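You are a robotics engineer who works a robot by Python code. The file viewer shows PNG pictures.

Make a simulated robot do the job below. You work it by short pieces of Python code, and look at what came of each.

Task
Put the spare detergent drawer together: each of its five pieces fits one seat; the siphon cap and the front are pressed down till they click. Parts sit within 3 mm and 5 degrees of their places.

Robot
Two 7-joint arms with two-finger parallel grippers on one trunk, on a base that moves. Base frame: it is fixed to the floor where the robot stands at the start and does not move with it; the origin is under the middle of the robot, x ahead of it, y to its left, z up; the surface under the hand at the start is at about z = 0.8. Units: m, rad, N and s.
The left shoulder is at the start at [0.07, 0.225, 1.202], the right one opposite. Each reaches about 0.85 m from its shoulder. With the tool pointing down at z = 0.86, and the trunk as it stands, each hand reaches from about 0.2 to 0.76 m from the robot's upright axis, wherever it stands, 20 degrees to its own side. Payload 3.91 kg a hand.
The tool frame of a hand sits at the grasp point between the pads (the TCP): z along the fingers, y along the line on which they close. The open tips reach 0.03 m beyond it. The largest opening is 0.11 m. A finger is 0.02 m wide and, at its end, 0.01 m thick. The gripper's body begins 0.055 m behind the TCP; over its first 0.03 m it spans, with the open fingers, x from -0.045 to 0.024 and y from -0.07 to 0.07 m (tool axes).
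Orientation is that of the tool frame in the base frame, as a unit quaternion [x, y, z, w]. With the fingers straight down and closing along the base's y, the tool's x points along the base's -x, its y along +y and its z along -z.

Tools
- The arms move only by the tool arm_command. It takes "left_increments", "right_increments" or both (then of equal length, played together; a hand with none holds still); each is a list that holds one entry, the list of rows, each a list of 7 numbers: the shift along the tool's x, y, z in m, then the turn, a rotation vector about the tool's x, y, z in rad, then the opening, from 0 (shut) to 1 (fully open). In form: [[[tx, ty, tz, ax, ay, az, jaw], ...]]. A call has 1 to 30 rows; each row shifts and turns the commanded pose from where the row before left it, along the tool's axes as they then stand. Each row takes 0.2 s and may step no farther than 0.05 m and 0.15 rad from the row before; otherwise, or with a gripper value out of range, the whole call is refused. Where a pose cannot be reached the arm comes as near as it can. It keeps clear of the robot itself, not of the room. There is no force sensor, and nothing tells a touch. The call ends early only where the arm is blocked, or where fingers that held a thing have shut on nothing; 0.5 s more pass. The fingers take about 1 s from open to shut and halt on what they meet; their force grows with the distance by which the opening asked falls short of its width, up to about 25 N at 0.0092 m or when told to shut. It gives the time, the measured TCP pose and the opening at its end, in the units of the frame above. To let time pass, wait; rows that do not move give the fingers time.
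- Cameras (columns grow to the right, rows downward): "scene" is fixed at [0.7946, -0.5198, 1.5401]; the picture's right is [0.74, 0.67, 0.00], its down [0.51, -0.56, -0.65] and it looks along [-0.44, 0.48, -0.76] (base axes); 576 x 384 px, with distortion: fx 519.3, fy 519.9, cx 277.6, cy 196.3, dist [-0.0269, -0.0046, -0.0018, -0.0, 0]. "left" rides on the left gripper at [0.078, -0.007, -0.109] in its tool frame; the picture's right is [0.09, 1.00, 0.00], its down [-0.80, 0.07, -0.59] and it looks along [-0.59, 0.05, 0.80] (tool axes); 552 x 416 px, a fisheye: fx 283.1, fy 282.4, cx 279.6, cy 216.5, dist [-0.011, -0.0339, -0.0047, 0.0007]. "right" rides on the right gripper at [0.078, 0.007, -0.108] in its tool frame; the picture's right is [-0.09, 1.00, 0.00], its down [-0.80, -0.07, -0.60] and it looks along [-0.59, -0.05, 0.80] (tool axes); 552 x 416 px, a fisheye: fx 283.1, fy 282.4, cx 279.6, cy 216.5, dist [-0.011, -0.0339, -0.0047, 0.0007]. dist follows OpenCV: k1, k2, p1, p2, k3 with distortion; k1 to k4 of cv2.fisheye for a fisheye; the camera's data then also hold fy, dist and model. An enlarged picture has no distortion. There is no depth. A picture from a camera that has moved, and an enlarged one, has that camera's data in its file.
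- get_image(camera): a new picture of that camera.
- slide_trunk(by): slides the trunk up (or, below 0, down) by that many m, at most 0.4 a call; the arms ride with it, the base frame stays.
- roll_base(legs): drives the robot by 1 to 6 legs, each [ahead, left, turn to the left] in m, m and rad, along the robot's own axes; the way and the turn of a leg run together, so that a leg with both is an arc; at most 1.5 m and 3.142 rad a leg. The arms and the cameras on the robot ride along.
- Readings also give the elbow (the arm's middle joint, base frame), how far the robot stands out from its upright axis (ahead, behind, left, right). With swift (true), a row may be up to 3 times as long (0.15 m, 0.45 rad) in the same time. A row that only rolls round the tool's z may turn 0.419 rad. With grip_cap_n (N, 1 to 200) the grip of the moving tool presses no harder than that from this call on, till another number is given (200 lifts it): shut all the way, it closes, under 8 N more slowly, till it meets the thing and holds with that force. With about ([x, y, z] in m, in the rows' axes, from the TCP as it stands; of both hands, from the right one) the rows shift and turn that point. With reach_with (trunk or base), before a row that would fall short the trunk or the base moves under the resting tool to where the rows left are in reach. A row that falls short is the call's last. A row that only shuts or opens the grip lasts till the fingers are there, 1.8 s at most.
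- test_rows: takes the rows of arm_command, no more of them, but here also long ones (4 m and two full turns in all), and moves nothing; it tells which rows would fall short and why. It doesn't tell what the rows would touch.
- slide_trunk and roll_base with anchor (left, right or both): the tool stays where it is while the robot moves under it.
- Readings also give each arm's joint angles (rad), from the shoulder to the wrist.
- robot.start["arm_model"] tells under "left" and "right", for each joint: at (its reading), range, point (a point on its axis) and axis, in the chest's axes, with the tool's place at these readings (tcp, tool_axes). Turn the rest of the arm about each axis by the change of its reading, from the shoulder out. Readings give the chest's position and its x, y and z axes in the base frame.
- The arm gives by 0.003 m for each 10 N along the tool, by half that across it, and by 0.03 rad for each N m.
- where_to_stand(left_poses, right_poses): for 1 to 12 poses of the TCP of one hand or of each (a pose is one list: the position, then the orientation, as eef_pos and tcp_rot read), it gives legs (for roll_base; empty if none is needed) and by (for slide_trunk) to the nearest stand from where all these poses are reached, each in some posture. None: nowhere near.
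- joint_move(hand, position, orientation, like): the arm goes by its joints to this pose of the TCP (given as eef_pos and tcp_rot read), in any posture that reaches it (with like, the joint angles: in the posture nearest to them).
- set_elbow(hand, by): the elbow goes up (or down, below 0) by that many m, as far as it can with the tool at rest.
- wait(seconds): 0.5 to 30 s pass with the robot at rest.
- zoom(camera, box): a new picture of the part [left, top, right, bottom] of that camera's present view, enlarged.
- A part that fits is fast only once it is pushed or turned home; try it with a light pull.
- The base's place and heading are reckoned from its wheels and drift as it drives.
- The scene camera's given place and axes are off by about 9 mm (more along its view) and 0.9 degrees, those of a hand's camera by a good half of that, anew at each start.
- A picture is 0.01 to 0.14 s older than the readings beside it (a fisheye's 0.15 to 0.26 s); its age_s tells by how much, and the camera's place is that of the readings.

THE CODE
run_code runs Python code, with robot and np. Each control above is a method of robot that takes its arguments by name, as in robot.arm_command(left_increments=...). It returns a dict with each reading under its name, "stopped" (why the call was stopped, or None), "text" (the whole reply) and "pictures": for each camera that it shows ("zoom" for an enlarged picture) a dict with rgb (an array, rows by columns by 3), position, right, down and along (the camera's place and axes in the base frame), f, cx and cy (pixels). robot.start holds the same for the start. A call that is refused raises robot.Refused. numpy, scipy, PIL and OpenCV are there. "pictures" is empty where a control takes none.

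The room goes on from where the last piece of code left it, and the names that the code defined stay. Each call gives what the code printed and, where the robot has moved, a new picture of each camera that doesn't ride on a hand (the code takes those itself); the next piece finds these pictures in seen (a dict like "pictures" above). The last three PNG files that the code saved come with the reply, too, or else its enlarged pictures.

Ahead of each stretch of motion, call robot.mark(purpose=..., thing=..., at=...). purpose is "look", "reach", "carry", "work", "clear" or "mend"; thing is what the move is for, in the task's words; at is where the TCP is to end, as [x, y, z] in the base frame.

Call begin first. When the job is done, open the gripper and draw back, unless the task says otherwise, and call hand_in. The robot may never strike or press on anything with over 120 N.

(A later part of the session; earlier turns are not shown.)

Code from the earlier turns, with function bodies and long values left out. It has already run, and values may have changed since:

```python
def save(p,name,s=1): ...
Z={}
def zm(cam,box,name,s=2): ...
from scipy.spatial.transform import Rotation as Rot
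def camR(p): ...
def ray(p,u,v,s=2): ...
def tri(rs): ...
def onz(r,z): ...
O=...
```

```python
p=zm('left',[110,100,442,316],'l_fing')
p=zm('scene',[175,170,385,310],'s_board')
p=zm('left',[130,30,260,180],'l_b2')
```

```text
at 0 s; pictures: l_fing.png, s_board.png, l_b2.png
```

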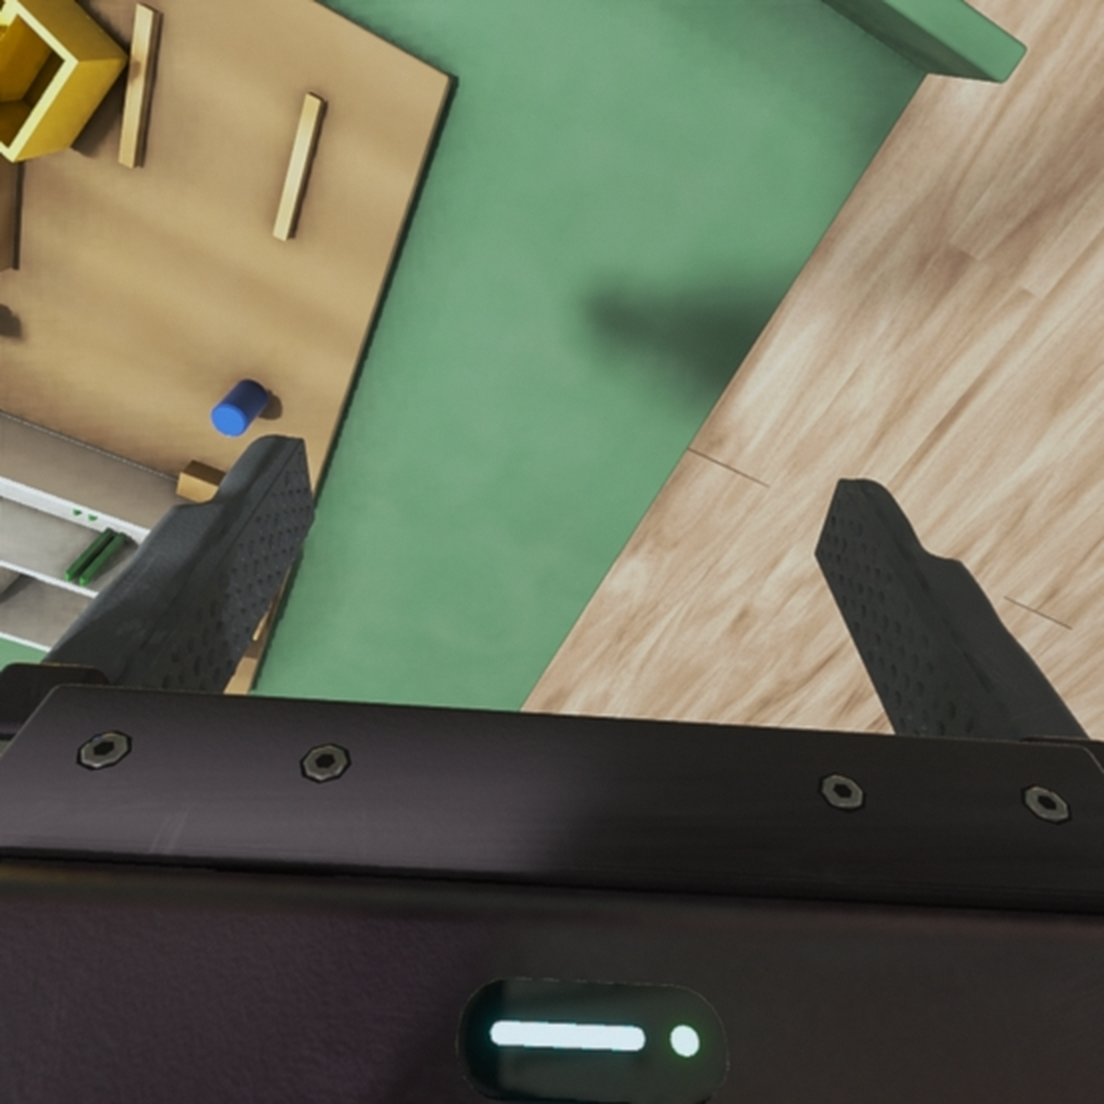

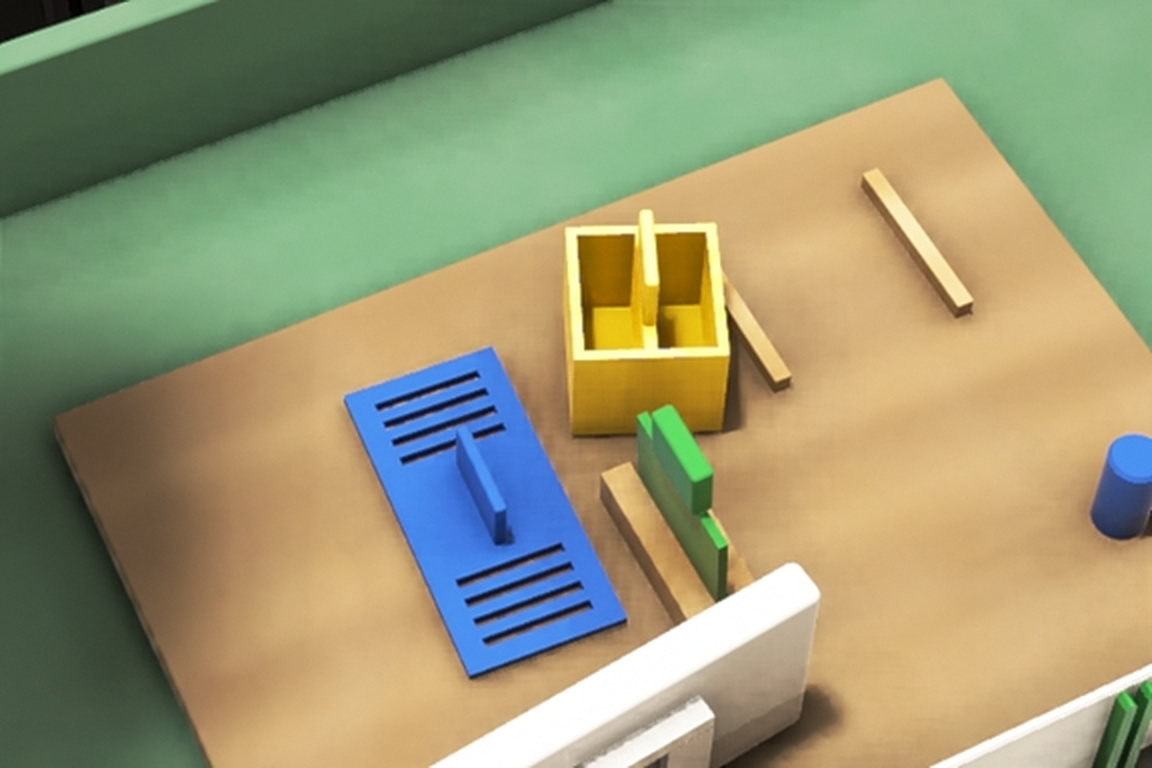

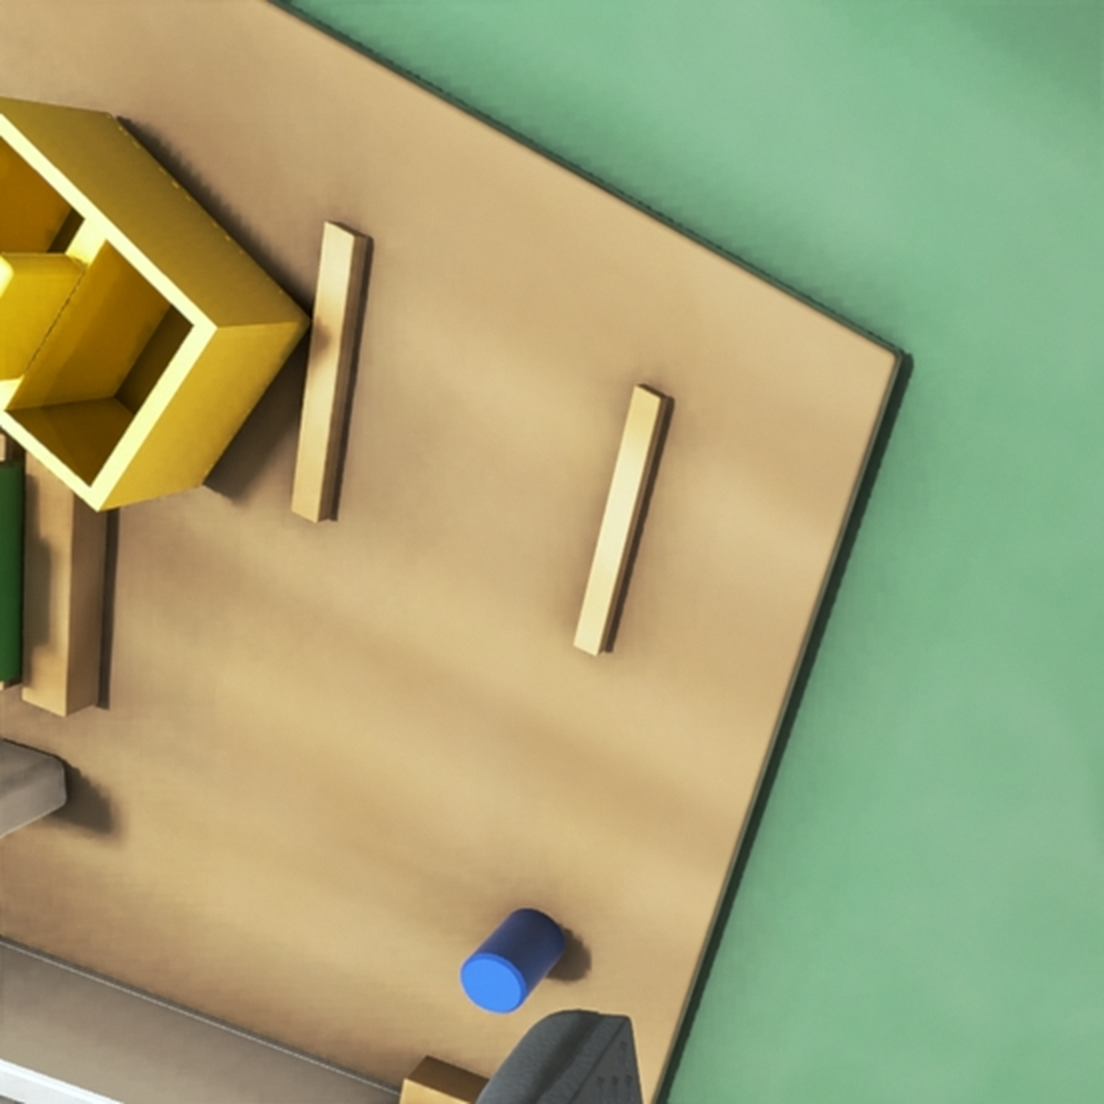

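```python
src=r'''
P={};PRI={}
def par(n,v,s=None):
    P[n]=float(v); PRI[n]=(float(v),s if s else 0.05)
def par6(n,st,sr):
    for a in 'xyz': par(n+'_t'+a,0,st); par(n+'_r'+a,0,sr)
def rod(r):
    t=np.sqrt(r[0]**2+r[1]**2+r[2]**2)
    K=np.array([[0,-r[2],r[1]],[r[2],0,-r[0]],[-r[1],r[0],0]])
    if t<1e-9: return np.eye(3)+K
    return np.eye(3)+np.sin(t)/t*K+(1-np.cos(t))/t**2*K@K
def g6(P,n): return np.array([P[n+'_tx'],P[n+'_ty'],P[n+'_tz']]),rod([P[n+'_rx'],P[n+'_ry'],P[n+'_rz']])
def Rz(a): c,s=np.cos(a),np.sin(a); return np.array([[c,-s,0],[s,c,0],[0,0,1.]])
ST={}
def addstate(k,r,hands=('right',)):
    ST[k]={}
    for h in hands:
        ST[k][h]=(np.array(r[h+'_eef_pos']),Rot.from_quat(r[h+'_tcp_rot']).as_matrix(),r[h+'_opening'])
        par6('n%s%s'%(h[0],k),0.0004,0.0015)
def tool(P,h,k):
    p,R,_=ST[k][h]; t,dR=g6(P,'n%s%s'%(h[0],k)); return p+t,dR@R
def campose(P,vn):
    v=Z[vn]
    if 'R' not in v: v['R']=camR(v)
    t,dR=g6(P,v['cam']); R=v['R']@dR; p=v['position']+v['R']@t
    if v['cam']!='scene':
        p0=ST[v['st']][v['cam']][0]; t,dR=g6(P,'n%s%s'%(v['cam'][0],v['st']))
        p=p0+t+dR@(p-p0); R=dR@R
    return p,R
def proj(P,vn,X,cp=None):
    p,R=cp or campose(P,vn); v=Z[vn]; c=(np.asarray(X)-p)@R
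    return np.stack([c[...,0]/c[...,2]*v['f']+v['cx'],c[...,1]/c[...,2]*v['f']+v['cy']],-1)
def cray(vn,u,v,s=2):
    p,R=campose(P,vn); w=Z[vn]; u=(u+.5)/s-.5; v=(v+.5)/s-.5
    d=R@np.array([(u-w['cx'])/w['f'],(v-w['cy'])/w['f'],1]); return p,d/np.linalg.norm(d)
class Tr(dict):
    def __init__(s,d): super().__init__(d); s.used=set()
    def __getitem__(s,k): s.used.add(k); return dict.__getitem__(s,k)
def solve(blocks,free=None,iters=6,c=2.0,verbose=False):
    deps=[]
    for b in blocks:
        T=Tr(P); b(T); deps.append([k for k in T.used if free is None or free(k)])
    names=sorted(set(k for d in deps for k in d)); ix={k:i for i,k in enumerate(names)}; n=len(names)
    for it in range(iters):
        H=np.zeros((n,n)); g=np.zeros(n); tot=0;cnt=0
        for k in names:
            m,s=PRI[k]; H[ix[k],ix[k]]+=1/s**2; g[ix[k]]+=(P[k]-m)/s**2
        for b,d in zip(blocks,deps):
            r=np.ravel(b(P))
            if len(r)==0 or not d: continue
            J=np.zeros((len(r),len(d)))
            for j,k in enumerate(d):
                o=P[k]; P[k]=o+1e-6; J[:,j]=(np.ravel(b(P))-r)/1e-6; P[k]=o
            w=1/(1+(r/c)**2) if c else np.ones(len(r)); ii=[ix[k] for k in d]
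            H[np.ix_(ii,ii)]+=J.T@(J*w[:,None]); g[ii]+=J.T@(w*r); tot+=np.sum(w*r*r);cnt+=len(r)
        dx=-np.linalg.solve(H,g)
        for k in names: P[k]+=dx[ix[k]]
        if verbose: print(it,np.sqrt(tot/cnt),np.abs(dx).max())
    global SD
    SD=dict(zip(names,np.sqrt(np.diag(np.linalg.inv(H)))))
    return np.sqrt(tot/cnt)
def ptobs(vn,fn,uv,sig=1.0,s=2):
    uv=(np.array(uv)+.5)/s-.5
    def b(P): return (proj(P,vn,fn(P))-uv)/sig
    b.info=(vn,getattr(fn,'nm','')); return b
def show(pre):
    print('; '.join('%s %.1f±%.1f'%(k,P[k]*1000,SD.get(k,0)*1000) for k in P if k.startswith(pre)))
'''
exec(src)
for k in ['a','b','c']: Z.pop(k,None)
for k,v in Z.items(): v['cam']={'s':'scene','l':'left','r':'right'}[k[0]]; v['st']=0
print(robot.start['right_tcp_rot'],robot.start['right_eef_pos'])
addstate(0,robot.start,('left','right'))
par6('scene',0.008,0.012);par6('left',0.003,0.006);par6('right',0.003,0.006)
O['s_board']=dict(B1=(55,416),B2=(942,78))
O['s_parts'].update(q1=(922,50),q2=(942,42),q3=(1070,219),q4=(1049,228))
O['l_b2']=dict(B2=(899,351),q1=(638,384),q2=(661,396),q3=(596,656),q4=(574,645),y2=(217,326),y3=(99,512),cap=(492,985))
O['s_cap']=dict(cap=(593,315))
O['r_parts'].update(B2=(1040,414),q1=(871,460),q2=(887,466),q3=(767,616),q4=(751,611))
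O['s_rail']=dict(post=(930,686)); O['l_drawer'].update(post=(609,714))
par('zb',0.81);par('gz',0.815);par('yz',0.86);par('qz',0.815)
FP={}
def freept(n):
    if n not in FP:
        X,_=tri([cray(v,*O[v][n]) for v in O if n in O[v]])
        par('p'+n+'x',X[0]);par('p'+n+'y',X[1])
        zn={'B':'zb','g':'gz','y':'yz','q':'qz'}.get(n[0])
        if not zn: zn='p'+n+'z'; par(zn,X[2])
        f=lambda P,n=n,zn=zn: np.array([P['p'+n+'x'],P['p'+n+'y'],P[zn]]); f.nm=n; FP[n]=f
    return FP[n]
B0=[ptobs(v,freept(n),uv,0.7) for v in O for n,uv in O[v].items()]
par('fw',0.0105,0.002);par('fz',0.028,0.003);par('fy',0.055,0.0007)
par('sx',0.022,0.004);par('sz',-0.068,0.01);par('sy1',0.03,0.01);par('sy2',0.055,0.01)
def gp(h,k,kind,sx,sy):
    def f(P):
        p,R=tool(P,h,k)
        if kind=='tip': l=[sx*P['fw'],sy*(P['fy']-0.055+ST[k][h][2]/2),P['fz']]
        else: l=[sx*P['sx'],sy*P['sy'+kind],P['sz']]
        return p+R@np.array(l)
    f.nm='%s %s %d %d'%(h,kind,sx,sy); return f
BG=[]
for vn,h,l in [('r_fing','right',[(291,452),(317,529),(843,406),(833,490),(57,757),(272,744),(822,710),(1061,696)]),('l_fing','left',[(303,438),(315,516),(839,479),(815,553),(104,749),(325,762),(842,792),(1047,804)])]:
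    for a,uv in zip([('tip',1,-1),('tip',-1,-1),('tip',1,1),('tip',-1,1),('2',1,-1),('1',1,-1),('1',1,1),('2',1,1)],l): BG.append(ptobs(vn,gp(h,0,*a),uv,0.7))
BG+=[ptobs('s_rg',gp('right',0,*a),uv,1.2) for a,uv in [(('tip',1,1),(887,346)),(('tip',-1,1),(952,396)),(('tip',-1,-1),(470,736)),(('2',-1,-1),(421,389)),(('1',-1,-1),(531,319)),(('2',-1,1),(880,97))]]
BG+=[ptobs('s_lg',gp('left',0,*a),uv,1.2) for a,uv in [(('tip',1,1),(608,452)),(('tip',-1,1),(686,490)),(('2',-1,-1),(600,350)),(('1',-1,-1),(659,301))]]
print(solve(B0+BG,c=0,iters=5)); print(solve(B0+BG,iters=4))
for b in B0+BG:
    r=b(P)
    if np.abs(r).max()>1.3: print(b.info,r)
for s in ['scene','left','right','f','s','zb','gz','yz','qz','p','n']: show(s)
```

```text
[0.0, 1.0, 0.0, -0.001] [0.4013, -0.3517, 1.0918]
0.5785619264431215
0.5007930828212939
('l_parts', 'g2') [-2.2765 -0.3851]
('l_parts', 'y3') [-1.4748  0.9675]
('r_parts', 'g2') [0.0383 1.3663]
('r_parts', 'B2') [ 0.9973 -1.5738]
('r_parts', 'q1') [1.7442 0.8118]
('r_parts', 'q3') [-1.8489 -0.3244]
('s_board', 'B1') [-0.1367  1.406 ]
('l_b2', 'B2') [-0.9742  1.7095]
scene_tx -6.1±1.5; scene_rx -19.5±1.9; scene_ty 7.2±1.7; scene_ry 13.4±1.9; scene_tz -5.6±1.7; scene_rz -8.3±1.3
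left_tx 1.2±0.2; left_rx 2.0±2.1; left_ty -0.9±1.1; left_ry -10.6±1.5; left_tz -2.4±1.4; left_rz 1.7±1.3
right_tx 1.9±0.1; right_rx 6.1±2.2; right_ty 5.8±1.0; right_ry 2.4±1.3; right_tz 0.1±1.4; right_rz -1.4±1.2
fw 9.5±0.1; fz 32.0±1.7; fy 56.1±0.2
scene_tx -6.1±1.5; scene_rx -19.5±1.9; scene_ty 7.2±1.7; scene_ry 13.4±1.9; scene_tz -5.6±1.7; scene_rz -8.3±1.3; sx 23.5±0.4; sz -62.5±1.7; sy1 25.1±0.1; sy2 45.8±0.2
zb 808.0±2.0
gz 813.0±1.9
yz 851.4±1.8
qz 815.5±1.9
pg1x 421.5±0.6; pg1y -200.2±0.5; pg2x 442.3±0.6; pg2y -155.1±0.5; pg3x 537.2±0.6; pg3y -199.7±0.6; pg4x 516.0±0.6; pg4y -243.9±0.5; py1x 447.2±0.5; py1y -127.0±0.5; py2x 479.5±0.5; py2y -94.6±0.4; py3x 514.6±0.5; py3y -129.4±0.5; py4x 481.9±0.5; py4y -162.3±0.5; pq1x 485.5±0.6; pq1y -23.5±0.5; pq2x 487.4±0.6; pq2y -18.3±0.5; pq3x 543.4±0.6; pq3y -40.3±0.5; pq4x 541.3±0.6; pq4y -45.7±0.5; pD1x 606.5±0.7; pD1y -291.9±0.5; pD1z 860.9±1.9; pB1x 359.1±0.7; pB1y -263.8±0.6; ppostx 703.0±0.7; pposty -269.2±0.6; ppostz 842.9±2.0; pB2x 475.6±0.6; pB2y 33.7±0.6; pcapx 622.0±0.6; pcapy -70.6±0.5; pcapz 842.0±1.9
nl0_tx -0.1±0.4; nl0_rx 0.2±1.3; nl0_ty -0.0±0.4; nl0_ry 0.0±1.3; nl0_tz 0.2±0.4; nl0_rz -1.4±1.3; nr0_tx 0.1±0.4; nr0_rx 0.3±1.2; nr0_ty 0.0±0.4; nr0_ry 0.9±1.3; nr0_tz -0.2±0.4; nr0_rz 1.0±1.3
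at 0 s; pictures: none, as the robot has not moved
```

```python
zb=P['zb'];H=0.8605
pts={}
for n,(v,uv,z) in dict(D1=('s_rail',(172,217),H),D4=('s_back',(571,50),H),D3=('s_back',(871,436),H),mB=('s_back',(700,243),H),mF=('s_rail',(420,622),H),c0=('s_back',(240,478),H),c1=('s_back',(372,682),H),
  k0=('s_back',(524,358),H-.008),k1=('s_back',(650,540),H-.008),kf=('s_slot',(724,619),zb+.003),kb=('s_slot',(1051,456),zb+.003),fl=('s_slot',(803,125),zb+.003),bf=('s_back',(191,578),zb+.003),
  gd1=('s_slot',(306,401),zb+.003),gd0=('s_slot',(287,371),zb+.003),T1=('s_rail',(260,535),zb+.045),T1b=('s_rail',(246,670),zb),
  F1b=('s_front',(232,495),zb),F2b=('s_front',(679,233),zb),Fc=('s_front',(398,440),zb),Fd=('s_front',(567,338),zb),
  rimA=('s_board',(0,218),zb-.006),rimB=('s_board',(610,0),zb-.006)).items():
    pts[n]=onz(cray(v,*uv),z)
d=pts['D4']-pts['D1']; yaw=np.arctan2(d[1],d[0])-np.pi/2; print(np.degrees(yaw))
for n,X in pts.items(): print(n,X,(Rz(yaw).T@(X-pts['D1']))*1000)
print('front top',tri([cray('s_front',200,318),cray('l_drawer',198,376),cray('r_parts',75,771)]),tri([cray('s_front',670,50),cray('l_drawer',622,498)]))
print('div',tri([cray('s_parts',634,369),cray('l_drawer',648,273)]),tri([cray('s_parts',742,546),cray('l_drawer',650,415)]),tri([cray('s_parts',665,360),cray('l_drawer',606,316)]),tri([cray('s_parts',721,450),cray('l_drawer',609,396)]))
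print('grille tab',tri([cray('s_parts',388,388),cray('l_drawer',540,95)]),tri([cray('s_parts',438,498),cray('l_drawer',543,198)]))
print('cup tab',tri([cray('s_parts',633,99),cray('l_drawer',700,139)]),tri([cray('s_parts',641,195),cray('l_drawer',664,214)]))
def Rdown(yaw,tilt=0): return Rz(yaw)@rod([0,-tilt,0])@np.diag([-1.,1,-1])
def pose(p,R): return list(map(float,p))+list(map(float,Rot.from_matrix(R).as_quat()))
Y=yaw
tg=dict(cap=([.622,-.0706,.86],Y),post=([.703,-.269,.865],Y),cupseat=([.77,-.11,.88],Y),cupseatup=([.77,-.11,.95],Y),cup=([.481,-.128,.88],np.radians(-45)),grille=([.48,-.2,.85],Y),grseatA=([.70,-.27,.89],Y+np.pi/2),grseatB=([.70,-.27,.89],Y-np.pi/2),frontA=([.57,-.23,.89],Y-np.pi/2),frseat=([.65,-.33,.89],Y))
for n,(p,y) in tg.items(): print(n,robot.where_to_stand(right_poses=[pose(p,Rdown(y))])['text'])
print(robot.where_to_stand(right_poses=[pose(p,Rdown(y)) for p,y in tg.values()])['text'])
```

```text
-21.518432631763098
D1 [ 0.6065 -0.2916  0.8605] [0. 0. 0.]
D4 [ 0.6947 -0.0678  0.8605] [  0.     240.5921   0.    ]
D3 [ 0.7965 -0.1078  0.8605] [109.3216 240.6939   0.    ]
mB [ 0.7441 -0.0919  0.8605] [ 54.7658 236.2827   0.    ]
mF [ 0.6588 -0.3087  0.8605] [54.8697  3.3394  0.    ]
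c0 [ 0.6992 -0.2102  0.8605] [ 56.4182 109.77     0.    ]
c1 [ 0.746  -0.2285  0.8605] [106.6148 109.9359   0.    ]
k0 [ 0.7289 -0.1393  0.8525] [ 58.024  186.6226  -8.    ]
k1 [ 0.7726 -0.1575  0.8525] [105.3395 185.7344  -8.    ]
kf [ 0.7268 -0.138   0.811 ] [ 55.6031 187.0974 -49.5279]
kb [ 0.7458 -0.0901  0.811 ] [ 55.6849 238.5863 -49.5279]
fl [ 0.6959 -0.0705  0.811 ] [  2.0302 238.4899 -49.5279]
bf [ 0.698  -0.2143  0.811 ] [ 56.7449 105.5038 -49.5279]
gd1 [ 0.6701 -0.1491  0.811 ] [  6.877  155.9164 -49.5279]
gd0 [ 0.6658 -0.1473  0.811 ] [  2.1924 156.0402 -49.5279]
T1 [ 0.6373 -0.3108  0.853 ] [35.6825 -6.5796 -7.5279]
T1b [ 0.6365 -0.31    0.808 ] [ 34.6538  -6.0964 -52.5279]
F1b [ 0.5601 -0.3105  0.808 ] [-36.2233 -34.5433 -52.5279]
F2b [ 0.5939 -0.1879  0.808 ] [-49.7253  91.8808 -52.5279]
Fc [ 0.5794 -0.2745  0.808 ] [-31.5329   6.0333 -52.5279]
Fd [ 0.5918 -0.2278  0.808 ] [-37.0945  53.9638 -52.5279]
rimA [ 0.283  -0.2214  0.802 ] [-326.7395  -53.3235  -58.5279]
rimB [ 0.3655 -0.0125  0.802 ] [-326.5548  171.2741  -58.5279]
front top (array([ 0.5496, -0.3081,  0.8784]), [np.float64(0.8), np.float64(0.1), np.float64(0.7)]) (array([ 0.5815, -0.1856,  0.8774]), [np.float64(0.6), np.float64(0.6)])
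div (array([ 0.5109, -0.1633,  0.8537]), [np.float64(0.3), np.float64(0.3)]) (array([ 0.5575, -0.1818,  0.8545]), [np.float64(0.1), np.float64(0.1)]) (array([ 0.5218, -0.1676,  0.873 ]), [np.float64(0.7), np.float64(0.7)]) (array([ 0.5462, -0.1772,  0.8743]), [np.float64(0.0), np.float64(0.0)])
grille tab (array([ 0.4651, -0.1928,  0.8322]), [np.float64(0.1), np.float64(0.1)]) (array([ 0.4934, -0.2061,  0.8323]), [np.float64(0.4), np.float64(0.4)])
cup tab (array([ 0.471 , -0.1189,  0.8728]), [np.float64(0.3), np.float64(0.3)]) (array([ 0.4904, -0.1376,  0.8727]), [np.float64(0.4), np.float64(0.4)])
cap legs: [[0.075, 0.075, 0.0]]
by: 0.0
post legs: [[0.075, 0.075, 0.0], [0.0, 0.0, 0.262]]
by: -0.1
cupseat legs: [[0.075, 0.075, 0.0], [0.0, 0.0, 0.524]]
by: -0.1
cupseatup legs: [[0.075, 0.075, 0.0], [0.0, 0.0, 0.524]]
by: 0.0
cup legs: []
by: 0.1
grille legs: []
by: 0.0
grseatA legs: [[0.075, 0.075, 0.0], [0.0, 0.0, 0.262]]
by: 0.0
grseatB legs: [[0.075, 0.075, 0.0], [0.0, 0.0, 0.262]]
by: 0.0
frontA legs: []
by: 0.0
frseat legs: [[0.0, 0.0, 0.524]]
by: 0.0
legs: [[0.075, 0.075, 0.0], [0.0, 0.0, 0.524]]
by: 0.0
at 0 s; pictures: scene
```

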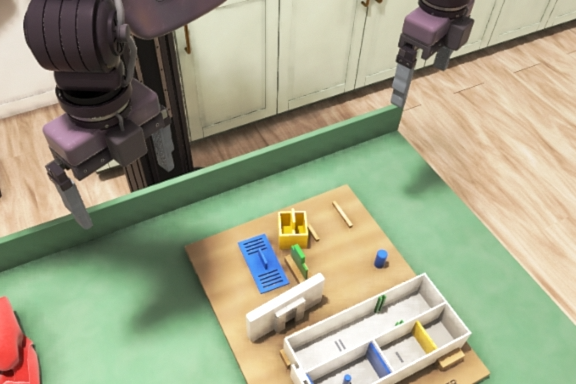

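```python
AM=robot.start['arm_model']
def fk(h,q,jac=False):
    m=AM[h]; R=np.eye(3); t=np.zeros(3); ax=[];pt=[]
    for i in range(7):
        a=np.array(m['axis'][i]); a/=np.linalg.norm(a); p=np.array(m['point'][i])
        ax.append(R@a); pt.append(R@p+t)
        Ri=rod(a*(q[i]-m['at'][i])); t=t+R@(p-Ri@p); R=R@Ri
    x=R@np.array(m['tcp'])+t; Rt=R@np.array(m['tool_axes']).T
    if jac: return x,Rt,np.array([np.r_[np.cross(a,x-p),a] for a,p in zip(ax,pt)]).T,pt
    return x,Rt
def ik(h,x,R,q0,marg=0.03,it=80):
    lo,hi=np.array(AM[h]['range']).T; lo=lo+marg;hi=hi-marg; lo[3]=max(lo[3],0.3); q=np.clip(np.array(q0,float),lo,hi)
    for _ in range(it):
        p,Rt,J,_p=fk(h,q,True); e=np.r_[x-p,0.3*Rot.from_matrix(R@Rt.T).as_rotvec()]; J=J.copy(); J[3:]*=.3
        if np.linalg.norm(e)<2e-4: break
        act=np.ones(7,bool)
        for _k in range(3):
            Ja=J*act; dq=Ja.T@np.linalg.solve(Ja@Ja.T+1e-4*np.eye(6),e)
            bad=((q<=lo)&(dq<0))|((q>=hi)&(dq>0))
            if not bad.any(): break
            act&=~bad
        q=np.clip(q+dq*min(1,0.3/max(1e-9,np.abs(dq).max())),lo,hi)
    return q,np.linalg.norm(e)
q0=np.array(robot.start['right_joint angles'])
def reach(h,p,R,base=(0,0,0),dz=0,q=None):
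    Rb=Rz(base[2]); c=np.array([base[0],base[1],0])+Rb@np.array([0.008,-0.002,1.2+dz])
    return ik(h,Rb.T@(np.array(p)-c),Rb.T@R,robot.start[h+'_joint angles'] if q is None else q)
for base in [(0,0,0),(.06,0,0),(.1,0.05,0),(.1,.1,0),(.13,.12,0),(.1,.05,.25)]:
  for dz in [-.05,0,0.05,0.1]:
    print(base,dz,{n:int(1000*reach('right',p,Rdown(y),base,dz)[1]) for n,(p,y) in tg.items()})
p=zm('left',[180,0,440,110],'l_base'); p['cam']='left';p['st']=0
p=zm('right',[300,0,540,130],'r_base'); p['cam']='right';p['st']=0
p=zm('scene',[0,100,300,300],'s_base'); p['cam']='scene';p['st']=0
```

```text
(0, 0, 0) -0.05 {'cap': 136, 'post': 104, 'cupseat': 200, 'cupseatup': 189, 'cup': 132, 'grille': 18, 'grseatA': 96, 'grseatB': 278, 'frontA': 295, 'frseat': 48}
(0, 0, 0) 0 {'cap': 153, 'post': 120, 'cupseat': 214, 'cupseatup': 196, 'cup': 148, 'grille': 33, 'grseatA': 109, 'grseatB': 300, 'frontA': 311, 'frseat': 61}
(0, 0, 0) 0.05 {'cap': 175, 'post': 142, 'cupseat': 236, 'cupseatup': 208, 'cup': 169, 'grille': 56, 'grseatA': 128, 'grseatB': 330, 'frontA': 335, 'frseat': 81}
(0, 0, 0) 0.1 {'cap': 201, 'post': 168, 'cupseat': 257, 'cupseatup': 225, 'cup': 186, 'grille': 86, 'grseatA': 152, 'grseatB': 378, 'frontA': 381, 'frseat': 108}
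(0.06, 0, 0) -0.05 {'cap': 111, 'post': 62, 'cupseat': 161, 'cupseatup': 149, 'cup': 151, 'grille': 32, 'grseatA': 53, 'grseatB': 262, 'frontA': 346, 'frseat': 5}
(0.06, 0, 0) 0 {'cap': 129, 'post': 79, 'cupseat': 175, 'cupseatup': 157, 'cup': 158, 'grille': 38, 'grseatA': 67, 'grseatB': 293, 'frontA': 292, 'frseat': 19}
(0.06, 0, 0) 0.05 {'cap': 151, 'post': 102, 'cupseat': 194, 'cupseatup': 169, 'cup': 164, 'grille': 51, 'grseatA': 87, 'grseatB': 336, 'frontA': 322, 'frseat': 41}
(0.06, 0, 0) 0.1 {'cap': 176, 'post': 130, 'cupseat': 221, 'cupseatup': 186, 'cup': 172, 'grille': 74, 'grseatA': 113, 'grseatB': 393, 'frontA': 0, 'frseat': 70}
(0.1, 0.05, 0) -0.05 {'cap': 66, 'post': 22, 'cupseat': 114, 'cupseatup': 102, 'cup': 129, 'grille': 9, 'grseatA': 14, 'grseatB': 229, 'frontA': 254, 'frseat': 0}
(0.1, 0.05, 0) 0 {'cap': 85, 'post': 40, 'cupseat': 128, 'cupseatup': 109, 'cup': 125, 'grille': 9, 'grseatA': 28, 'grseatB': 268, 'frontA': 267, 'frseat': 0}
(0.1, 0.05, 0) 0.05 {'cap': 107, 'post': 65, 'cupseat': 148, 'cupseatup': 122, 'cup': 121, 'grille': 18, 'grseatA': 49, 'grseatB': 331, 'frontA': 0, 'frseat': 8}
(0.1, 0.05, 0) 0.1 {'cap': 134, 'post': 95, 'cupseat': 173, 'cupseatup': 140, 'cup': 130, 'grille': 41, 'grseatA': 77, 'grseatB': 344, 'frontA': 0, 'frseat': 39}
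(0.1, 0.1, 0) -0.05 {'cap': 32, 'post': 14, 'cupseat': 95, 'cupseatup': 84, 'cup': 96, 'grille': 0, 'grseatA': 6, 'grseatB': 204, 'frontA': 225, 'frseat': 0}
(0.1, 0.1, 0) 0 {'cap': 53, 'post': 32, 'cupseat': 109, 'cupseatup': 90, 'cup': 92, 'grille': 0, 'grseatA': 20, 'grseatB': 235, 'frontA': 241, 'frseat': 0}
(0.1, 0.1, 0) 0.05 {'cap': 78, 'post': 58, 'cupseat': 130, 'cupseatup': 103, 'cup': 90, 'grille': 0, 'grseatA': 42, 'grseatB': 309, 'frontA': 0, 'frseat': 6}
(0.1, 0.1, 0) 0.1 {'cap': 108, 'post': 89, 'cupseat': 155, 'cupseatup': 121, 'cup': 94, 'grille': 17, 'grseatA': 71, 'grseatB': 309, 'frontA': 0, 'frseat': 38}
(0.13, 0.12, 0) -0.05 {'cap': 18, 'post': 0, 'cupseat': 68, 'cupseatup': 57, 'cup': 85, 'grille': 0, 'grseatA': 0, 'grseatB': 190, 'frontA': 220, 'frseat': 0}
(0.13, 0.12, 0) 0 {'cap': 35, 'post': 10, 'cupseat': 83, 'cupseatup': 63, 'cup': 78, 'grille': 0, 'grseatA': 0, 'grseatB': 213, 'frontA': 232, 'frseat': 0}
(0.13, 0.12, 0) 0.05 {'cap': 59, 'post': 37, 'cupseat': 104, 'cupseatup': 76, 'cup': 72, 'grille': 0, 'grseatA': 20, 'grseatB': 278, 'frontA': 1, 'frseat': 0}
(0.13, 0.12, 0) 0.1 {'cap': 88, 'post': 70, 'cupseat': 130, 'cupseatup': 95, 'cup': 74, 'grille': 7, 'grseatA': 51, 'grseatB': 282, 'frontA': 0, 'frseat': 23}
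(0.1, 0.05, 0.25) -0.05 {'cap': 40, 'post': 0, 'cupseat': 22, 'cupseatup': 12, 'cup': 109, 'grille': 0, 'grseatA': 0, 'grseatB': 200, 'frontA': 76, 'frseat': 0}
(0.1, 0.05, 0.25) 0 {'cap': 51, 'post': 0, 'cupseat': 38, 'cupseatup': 18, 'cup': 89, 'grille': 0, 'grseatA': 0, 'grseatB': 218, 'frontA': 39, 'frseat': 0}
(0.1, 0.05, 0.25) 0.05 {'cap': 67, 'post': 0, 'cupseat': 64, 'cupseatup': 31, 'cup': 66, 'grille': 0, 'grseatA': 0, 'grseatB': 294, 'frontA': 3, 'frseat': 0}
(0.1, 0.05, 0.25) 0.1 {'cap': 97, 'post': 37, 'cupseat': 97, 'cupseatup': 53, 'cup': 82, 'grille': 3, 'grseatA': 14, 'grseatB': 277, 'frontA': 0, 'frseat': 0}
at 0 s; pictures: l_base.png, r_base.png, s_base.png
```

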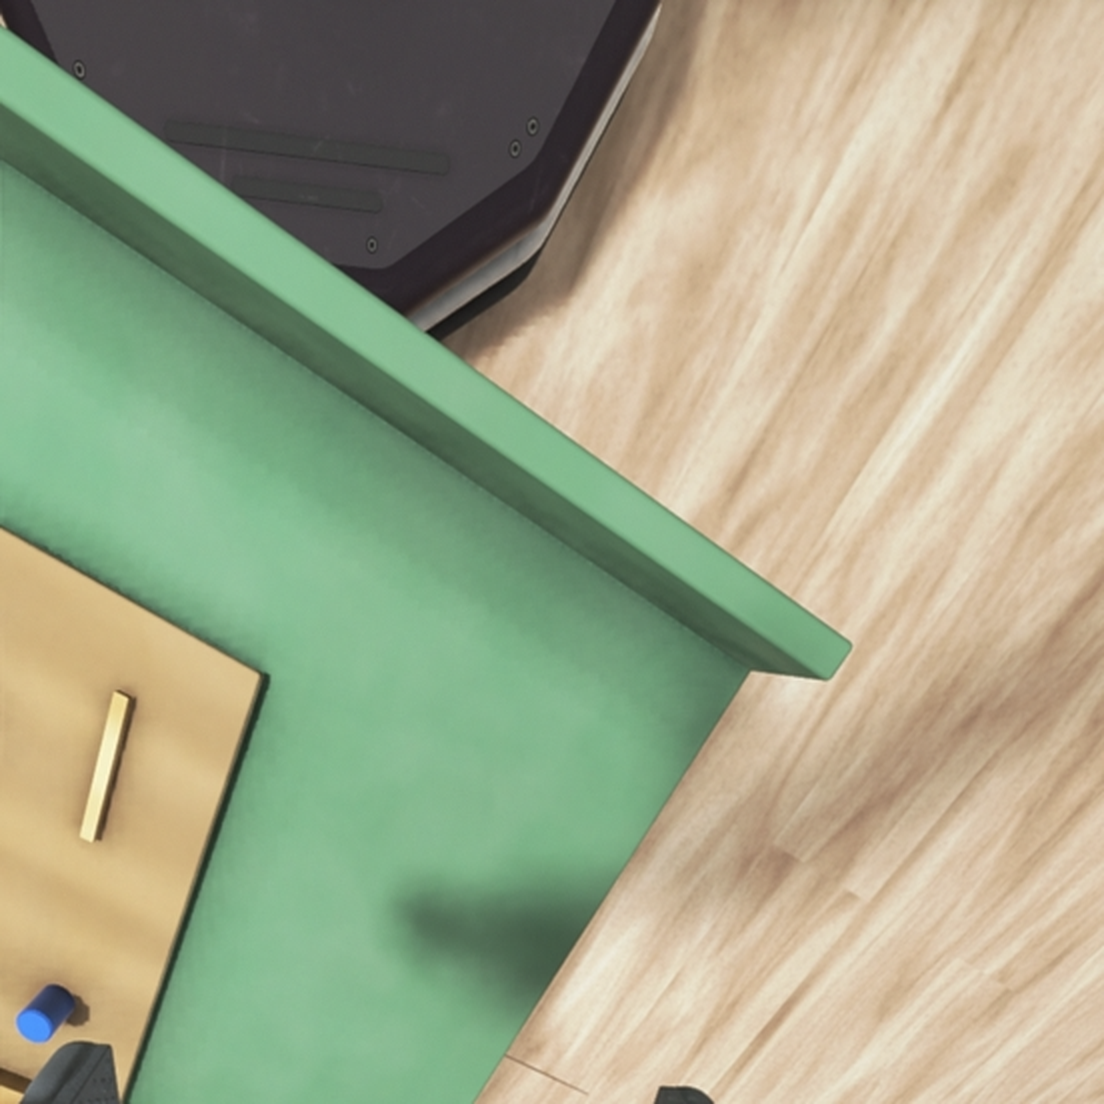

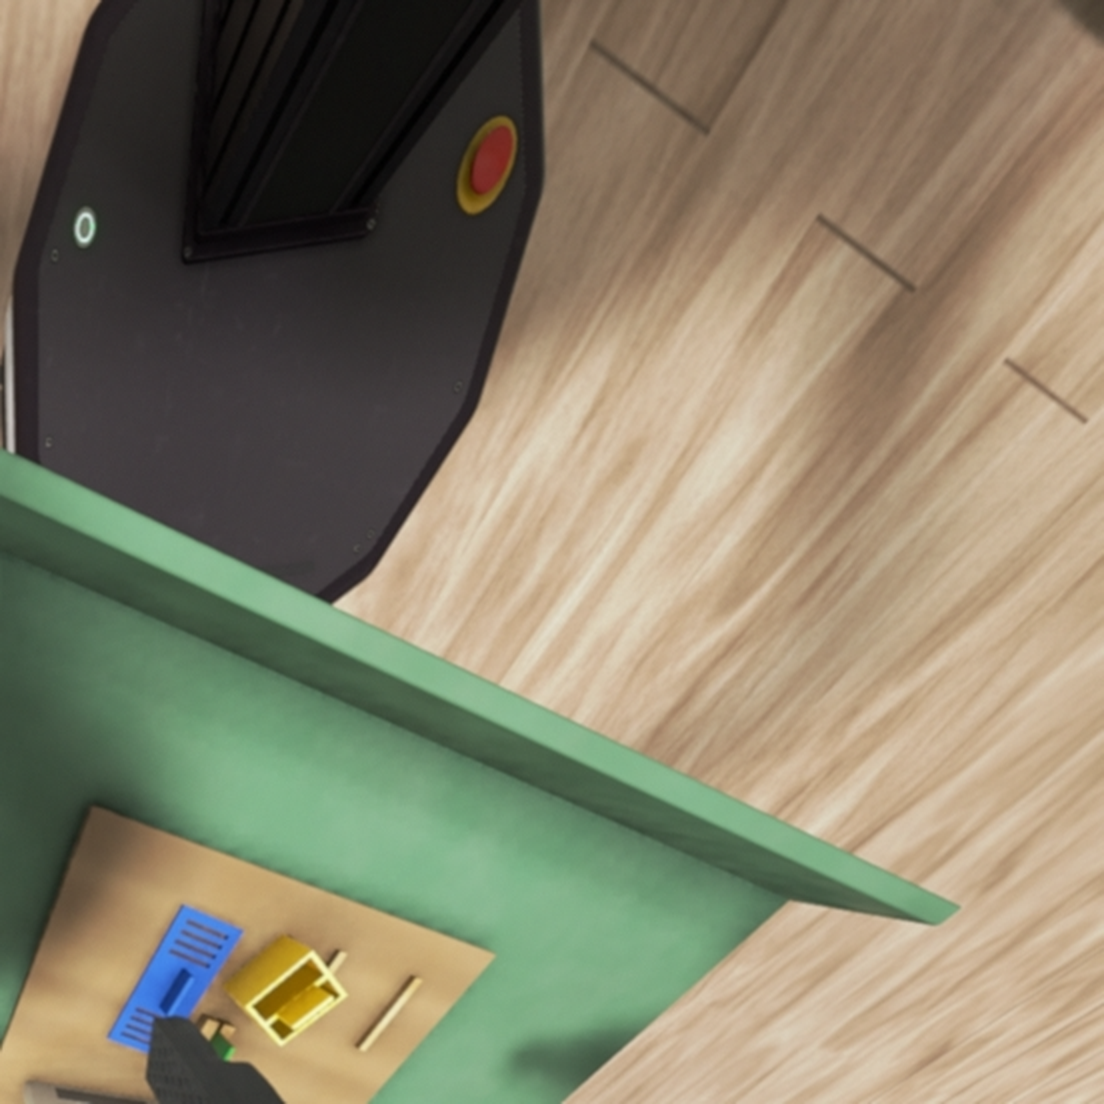

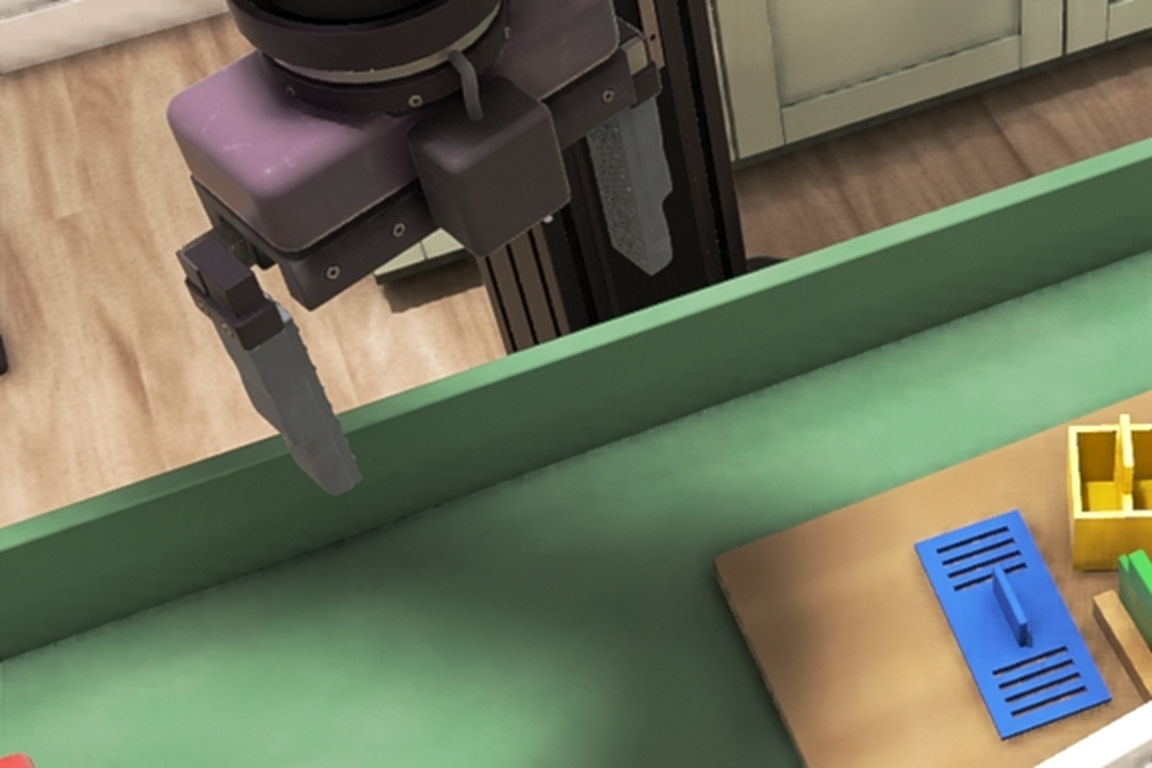

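```python
a=tri([cray('r_base',356,548),cray('l_base',515,148)]);b=tri([cray('r_base',371,535),cray('l_base',532,126)]);print(a,b)
zd=a[0][2]
for v,uvs in [('r_base',[(15,270),(87,25),(543,185),(475,412),(372,575),(15,450)]),('l_base',[(553,205),(405,305),(645,0)])]:
    for uv in uvs:
        X=onz(cray(v,*uv),zd-.005); print(v,uv,X,np.hypot(*X[:2]),np.degrees(np.arctan2(X[1],X[0])))
for z in (0.03,0.08): X=onz(cray('l_base',524,282),z); print(X,np.hypot(*X[:2]))
a=tri([cray('r_base',960,907),cray('l_base',852,645)]);print(a,Rz(Y).T@a[0])
a=tri([cray('r_base',789,900),cray('l_base',749,671)]);print(a,Rz(Y).T@a[0])
for uv in [(735,165),(1150,45),(0,75),(230,12),(5,372)]: X=onz(cray('s_base',*uv),0.03); print('behind',X,Rz(Y).T@X)
def rows_between(p0,R0,p1,R1,jaw): return list(map(float,R0.T@(np.array(p1)-p0)))+list(map(float,Rot.from_matrix(R0.T@R1).as_rotvec()))+[float(jaw)]
def emu(base,seq,h='right',dz=0):
    Rb=Rz(base[2]); p0,R0,_=ST[0][h]; rows=[]
    for p,R in seq:
        p=Rb.T@(np.array(p)-[base[0],base[1],dz]); R=Rb.T@R; rows.append(rows_between(p0,R0,p,R,.3)); p0,R0=p,R
    return robot.test_rows(**{h+'_increments':[rows]})
def ud(x,y,z,yaw,up=.96,tilt=0): R=Rdown(yaw,tilt); return [([x,y,up],R),([x,y,z],R),([x,y,up],R)]
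seq=ud(.622,-.0706,.858,Y)+ud(.703,-.269,.862,Y)+ud(.48,-.2,.848,Y)+ud(.703,-.269,.89,Y+np.pi/2)+ud(.534,-.172,.888,Y)+ud(.692,-.151,.89,Y)+ud(.481,-.128,.887,np.radians(-45))+ud(.76,-.123,.89,Y)+ud(.57,-.248,.88,np.radians(-104),.99)+ud(.651,-.327,.88,Y,.99)
r=emu((.075,.075,.524),seq); print(r)
```

```text
(array([0.1625, 0.154 , 0.2513]), [np.float64(0.4), np.float64(0.4)]) (array([0.1543, 0.1639, 0.2595]), [np.float64(0.6), np.float64(0.6)])
r_base (15, 270) [-0.0654 -0.2548  0.2463] 0.26309572090356553 -104.40352560164975
r_base (87, 25) [-0.1818 -0.1888  0.2463] 0.26213329339755664 -133.91982299700607
r_base (543, 185) [-0.0691  0.2525  0.2463] 0.26175987723496136 105.29861651336549
r_base (475, 412) [0.0666 0.2522 0.2463] 0.2608265435972039 75.20361043289851
r_base (372, 575) [0.1874 0.1844 0.2463] 0.2629398052273527 44.52866877201755
r_base (15, 450) [ 0.0505 -0.2577  0.2463] 0.2625734509830501 -78.90616499343515
l_base (553, 205) [0.1853 0.1887 0.2463] 0.26447947183940873 45.51161706817224
l_base (405, 305) [0.246  0.0796 0.2463] 0.25858475613799303 17.933522725389075
l_base (645, 0) [0.0894 0.2338 0.2463] 0.250328875191544 69.07260265761037
[0.1731 0.1947 0.03  ] 0.26050914966939703
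[0.1854 0.1898 0.08  ] 0.265337210050601
(array([0.4491, 0.2374, 0.866 ]), [np.float64(0.2), np.float64(0.2)]) [0.3307 0.3856 0.866 ]
(array([0.4592, 0.2332, 0.7958]), [np.float64(0.4), np.float64(0.4)]) [0.3417 0.3854 0.7958]
behind [-0.473   0.3747  0.03  ] [-0.5775  0.1751  0.03  ]
behind [-0.2722  0.8283  0.03  ] [-0.557   0.6708  0.03  ]
behind [-1.1762 -0.0873  0.03  ] [-1.0622 -0.5126  0.03  ]
behind [-1.0834  0.1462  0.03  ] [-1.0615 -0.2614  0.03  ]
behind [-0.7788 -0.3027  0.03  ] [-0.6135 -0.5673  0.03  ]
{'stopped': None, 'text': 'right hand would fall short: row 19, 20, 21, 22, 25, 26, 27, 28 (row 19: joint 5, 7 at its end (1 is at the shoulder); short by 0.123 m and 0.227 rad; another posture of the arm reaches the last pose; with reach_with the robot looks for a place from which the rows are in reach)', 'right hand would fall short': 'row 19, 20, 21, 22, 25, 26, 27, 28 (row 19: joint 5, 7 at its end (1 is at the shoulder); short by 0.123 m and 0.227 rad; another posture of the arm reaches the last pose; with reach_with the robot looks for a place from which the rows are in reach)', 'pictures': {}}
at 0 s; pictures: scene
```

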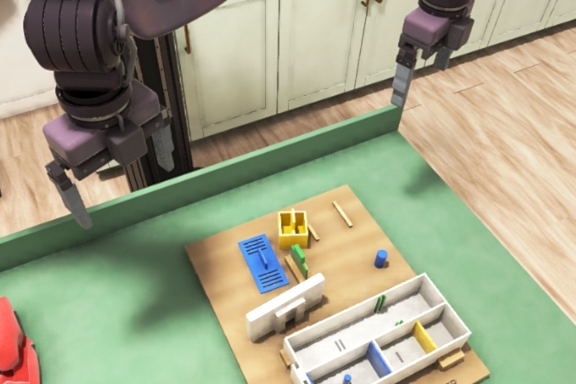

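```python
def mkseq(e=0.0):
    ex,ey=e*np.cos(Y),e*np.sin(Y); pi=np.pi
    return ud(.622,-.0706,.858,Y+.5,.93)+ud(.703+ex,-.269+ey,.862,Y,.93)+ud(.48,-.2,.848,np.radians(-25),.94)+ud(.703+ex,-.269+ey,.89,Y+pi/2,.94)+ud(.57,-.248,.88,np.radians(76),.96)+ud(.651+ex,-.327+ey,.88,Y+pi,.96)+ud(.534,-.172,.888,Y+pi)+ud(.692+ex,-.151+ey,.89,Y+pi)+ud(.481,-.128,.887,np.radians(135))+ud(.76+ex,-.123+ey,.89,Y+pi)
def nt(n,t): return (Rz(Y)@[n,t,0])[:2]
for t in [0.05,0.1,0.15,0.2]:
  for hd in [0.2,0.35,0.5,0.65]:
    b=(*nt(.035,t),hd)
    print(t,hd,[emu(b,mkseq(e))['text'][:110].replace('right hand would fall short:','') for e in (0,0.025)])
```

```text
0.05 0.2 [' row 2, 3, 5, 7, 8, 9, 23, 24, 28, 29, 30 (row 2: joint 1, 2 at its end (1 is at t', ' row 2, 3, 5, 6, 7, 8, 9, 11, 22, 23, 24, 28, 29, 30 (row 2: joint 1, 2 at its end']
0.05 0.35 [' row 7, 9, 28, 29, 30 (row 7: joint 5, 7 at its end (1 is at the shoulder); short ', ' row 7, 9, 28, 29, 30 (row 7: joint 5, 7 at its end (1 is at the shoulder); short ']
0.05 0.5 ['every row is in reach', 'every row is in reach']
0.05 0.65 ['every row is in reach', 'every row is in reach']
0.1 0.2 [' row 28, 29, 30 (row 28: joint 1, 2 at its end (1 is at the shoulder); short by 0.', ' row 5, 23, 28, 29, 30 (row 5: joint 1, 2 at its end (1 is at the shoulder); short']
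0.1 0.35 ['every row is in reach', ' row 29 (row 29: joint 1, 2 at its end (1 is at the shoulder); short by 0.024 m an']
0.1 0.5 ['every row is in reach', 'every row is in reach']
0.1 0.65 [' row 25 (row 25: joint 4 at its end (1 is at the shoulder); short by 0.005 m and 0', 'every row is in reach']
0.15 0.2 [' row 28, 29, 30 (row 28: joint 1, 2 at its end (1 is at the shoulder); short by 0.', ' row 28, 29, 30 (row 28: joint 1, 2 at its end (1 is at the shoulder); short by 0.']
0.15 0.35 ['every row is in reach', 'every row is in reach']
0.15 0.5 ['every row is in reach', 'every row is in reach']
0.15 0.65 ['every row is in reach', 'every row is in reach']
0.2 0.2 ['every row is in reach', ' row 29 (row 29: joint 1, 2 at its end (1 is at the shoulder); short by 0.036 m an']
0.2 0.35 ['every row is in reach', 'every row is in reach']
0.2 0.5 ['every row is in reach', 'every row is in reach']
0.2 0.65 [' row 7, 9, 10 (row 7: joint 2 at its end (1 is at the shoulder); short by 0.03 m a', ' row 7, 9, 10 (row 7: joint 2 at its end (1 is at the shoulder); short by 0.027 m ']
at 0 s; pictures: scene
```

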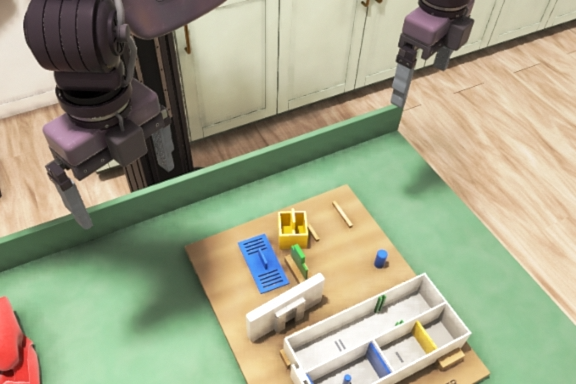

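```python
CUR=0
def rawpix(p,X):
    c=camR(p).T@(np.array(X)-p['position'])
    if p.get('model')=='fisheye':
        r=np.hypot(c[0],c[1]); th=np.arctan2(r,c[2]); k=p['dist']; td=th*(1+k[0]*th**2+k[1]*th**4+k[2]*th**6+k[3]*th**8)
        return np.array([p['cx']+p['f']*td*c[0]/r,p['cy']+p['fy']*td*c[1]/r])
    return np.array([p['cx']+p['f']*c[0]/c[2],p['cy']+p['f']*c[1]/c[2]])
RAW={}
def look(cam,X,rad,name,sv=True):
    if (cam,CUR) not in RAW: RAW[(cam,CUR)]=robot.get_image(camera=cam)['pictures'][cam]
    p=dict(RAW[(cam,CUR)]); R=camR(p); t,dR=g6(P,cam); p['position']=p['position']+R@t; R=R@dR; p['right'],p['down'],p['along']=R.T
    c=rawpix(p,X); h=max(12,p['f']*rad/np.linalg.norm(np.array(X)-p['position'])); Hh,W=p['rgb'].shape[:2]
    w=h*(1.5 if cam=='scene' else 1)
    c[0]=np.clip(c[0],w,W-w); c[1]=np.clip(c[1],h,Hh-h)
    z=robot.zoom(camera=cam,box=[int(round(x)) for x in (c[0]-w,c[1]-h,c[0]+w,c[1]+h)])['pictures']['zoom']
    z['cam']=cam;z['st']=CUR;Z[name]=z
    if sv: save(z,name+'.png',2)
    return z
for n,X,r in [('grille',[.48,-.2,.815],.06),('cup',[.481,-.128,.84],.052),('div',[.534,-.172,.84],.052),('yel',[.755,-.13,.835],.052),('mid',[.70,-.21,.835],.052),('front2',[.572,-.248,.845],.062)]:
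    print(n,look('scene',X,r,'s_'+n,n=='front2')['f'])
for n,X,r in [('cup',[.481,-.128,.84],.04),('div',[.534,-.172,.84],.035),('cap',[.622,-.07,.825],.03),('slot',[.69,-.15,.84],.045),('front',[.572,-.248,.845],.06),('rail',[.665,-.295,.845],.05)]:
    print(n,look('left',X,r,'l_'+n,n in('rail','slot'))['f'])
for n,X,r in [('grille',[.48,-.2,.815],.055),('cup',[.481,-.128,.84],.04),('front',[.58,-.27,.845],.06)]:
    print(n,look('right',X,r,'r_'+n,False)['f'])
```

```text
grille 2723.0
cup 3176.9
div 3013.5
yel 2916.1
mid 2841.8
front2 2402.2
cup 1127.0
div 1465.2
cap 2059.2
slot 1990.5
front 721.9
rail 1196.0
grille 1675.4
cup 1897.1
front 1916.4
at 0 s; pictures: s_front2.png, l_slot.png, l_rail.png
```

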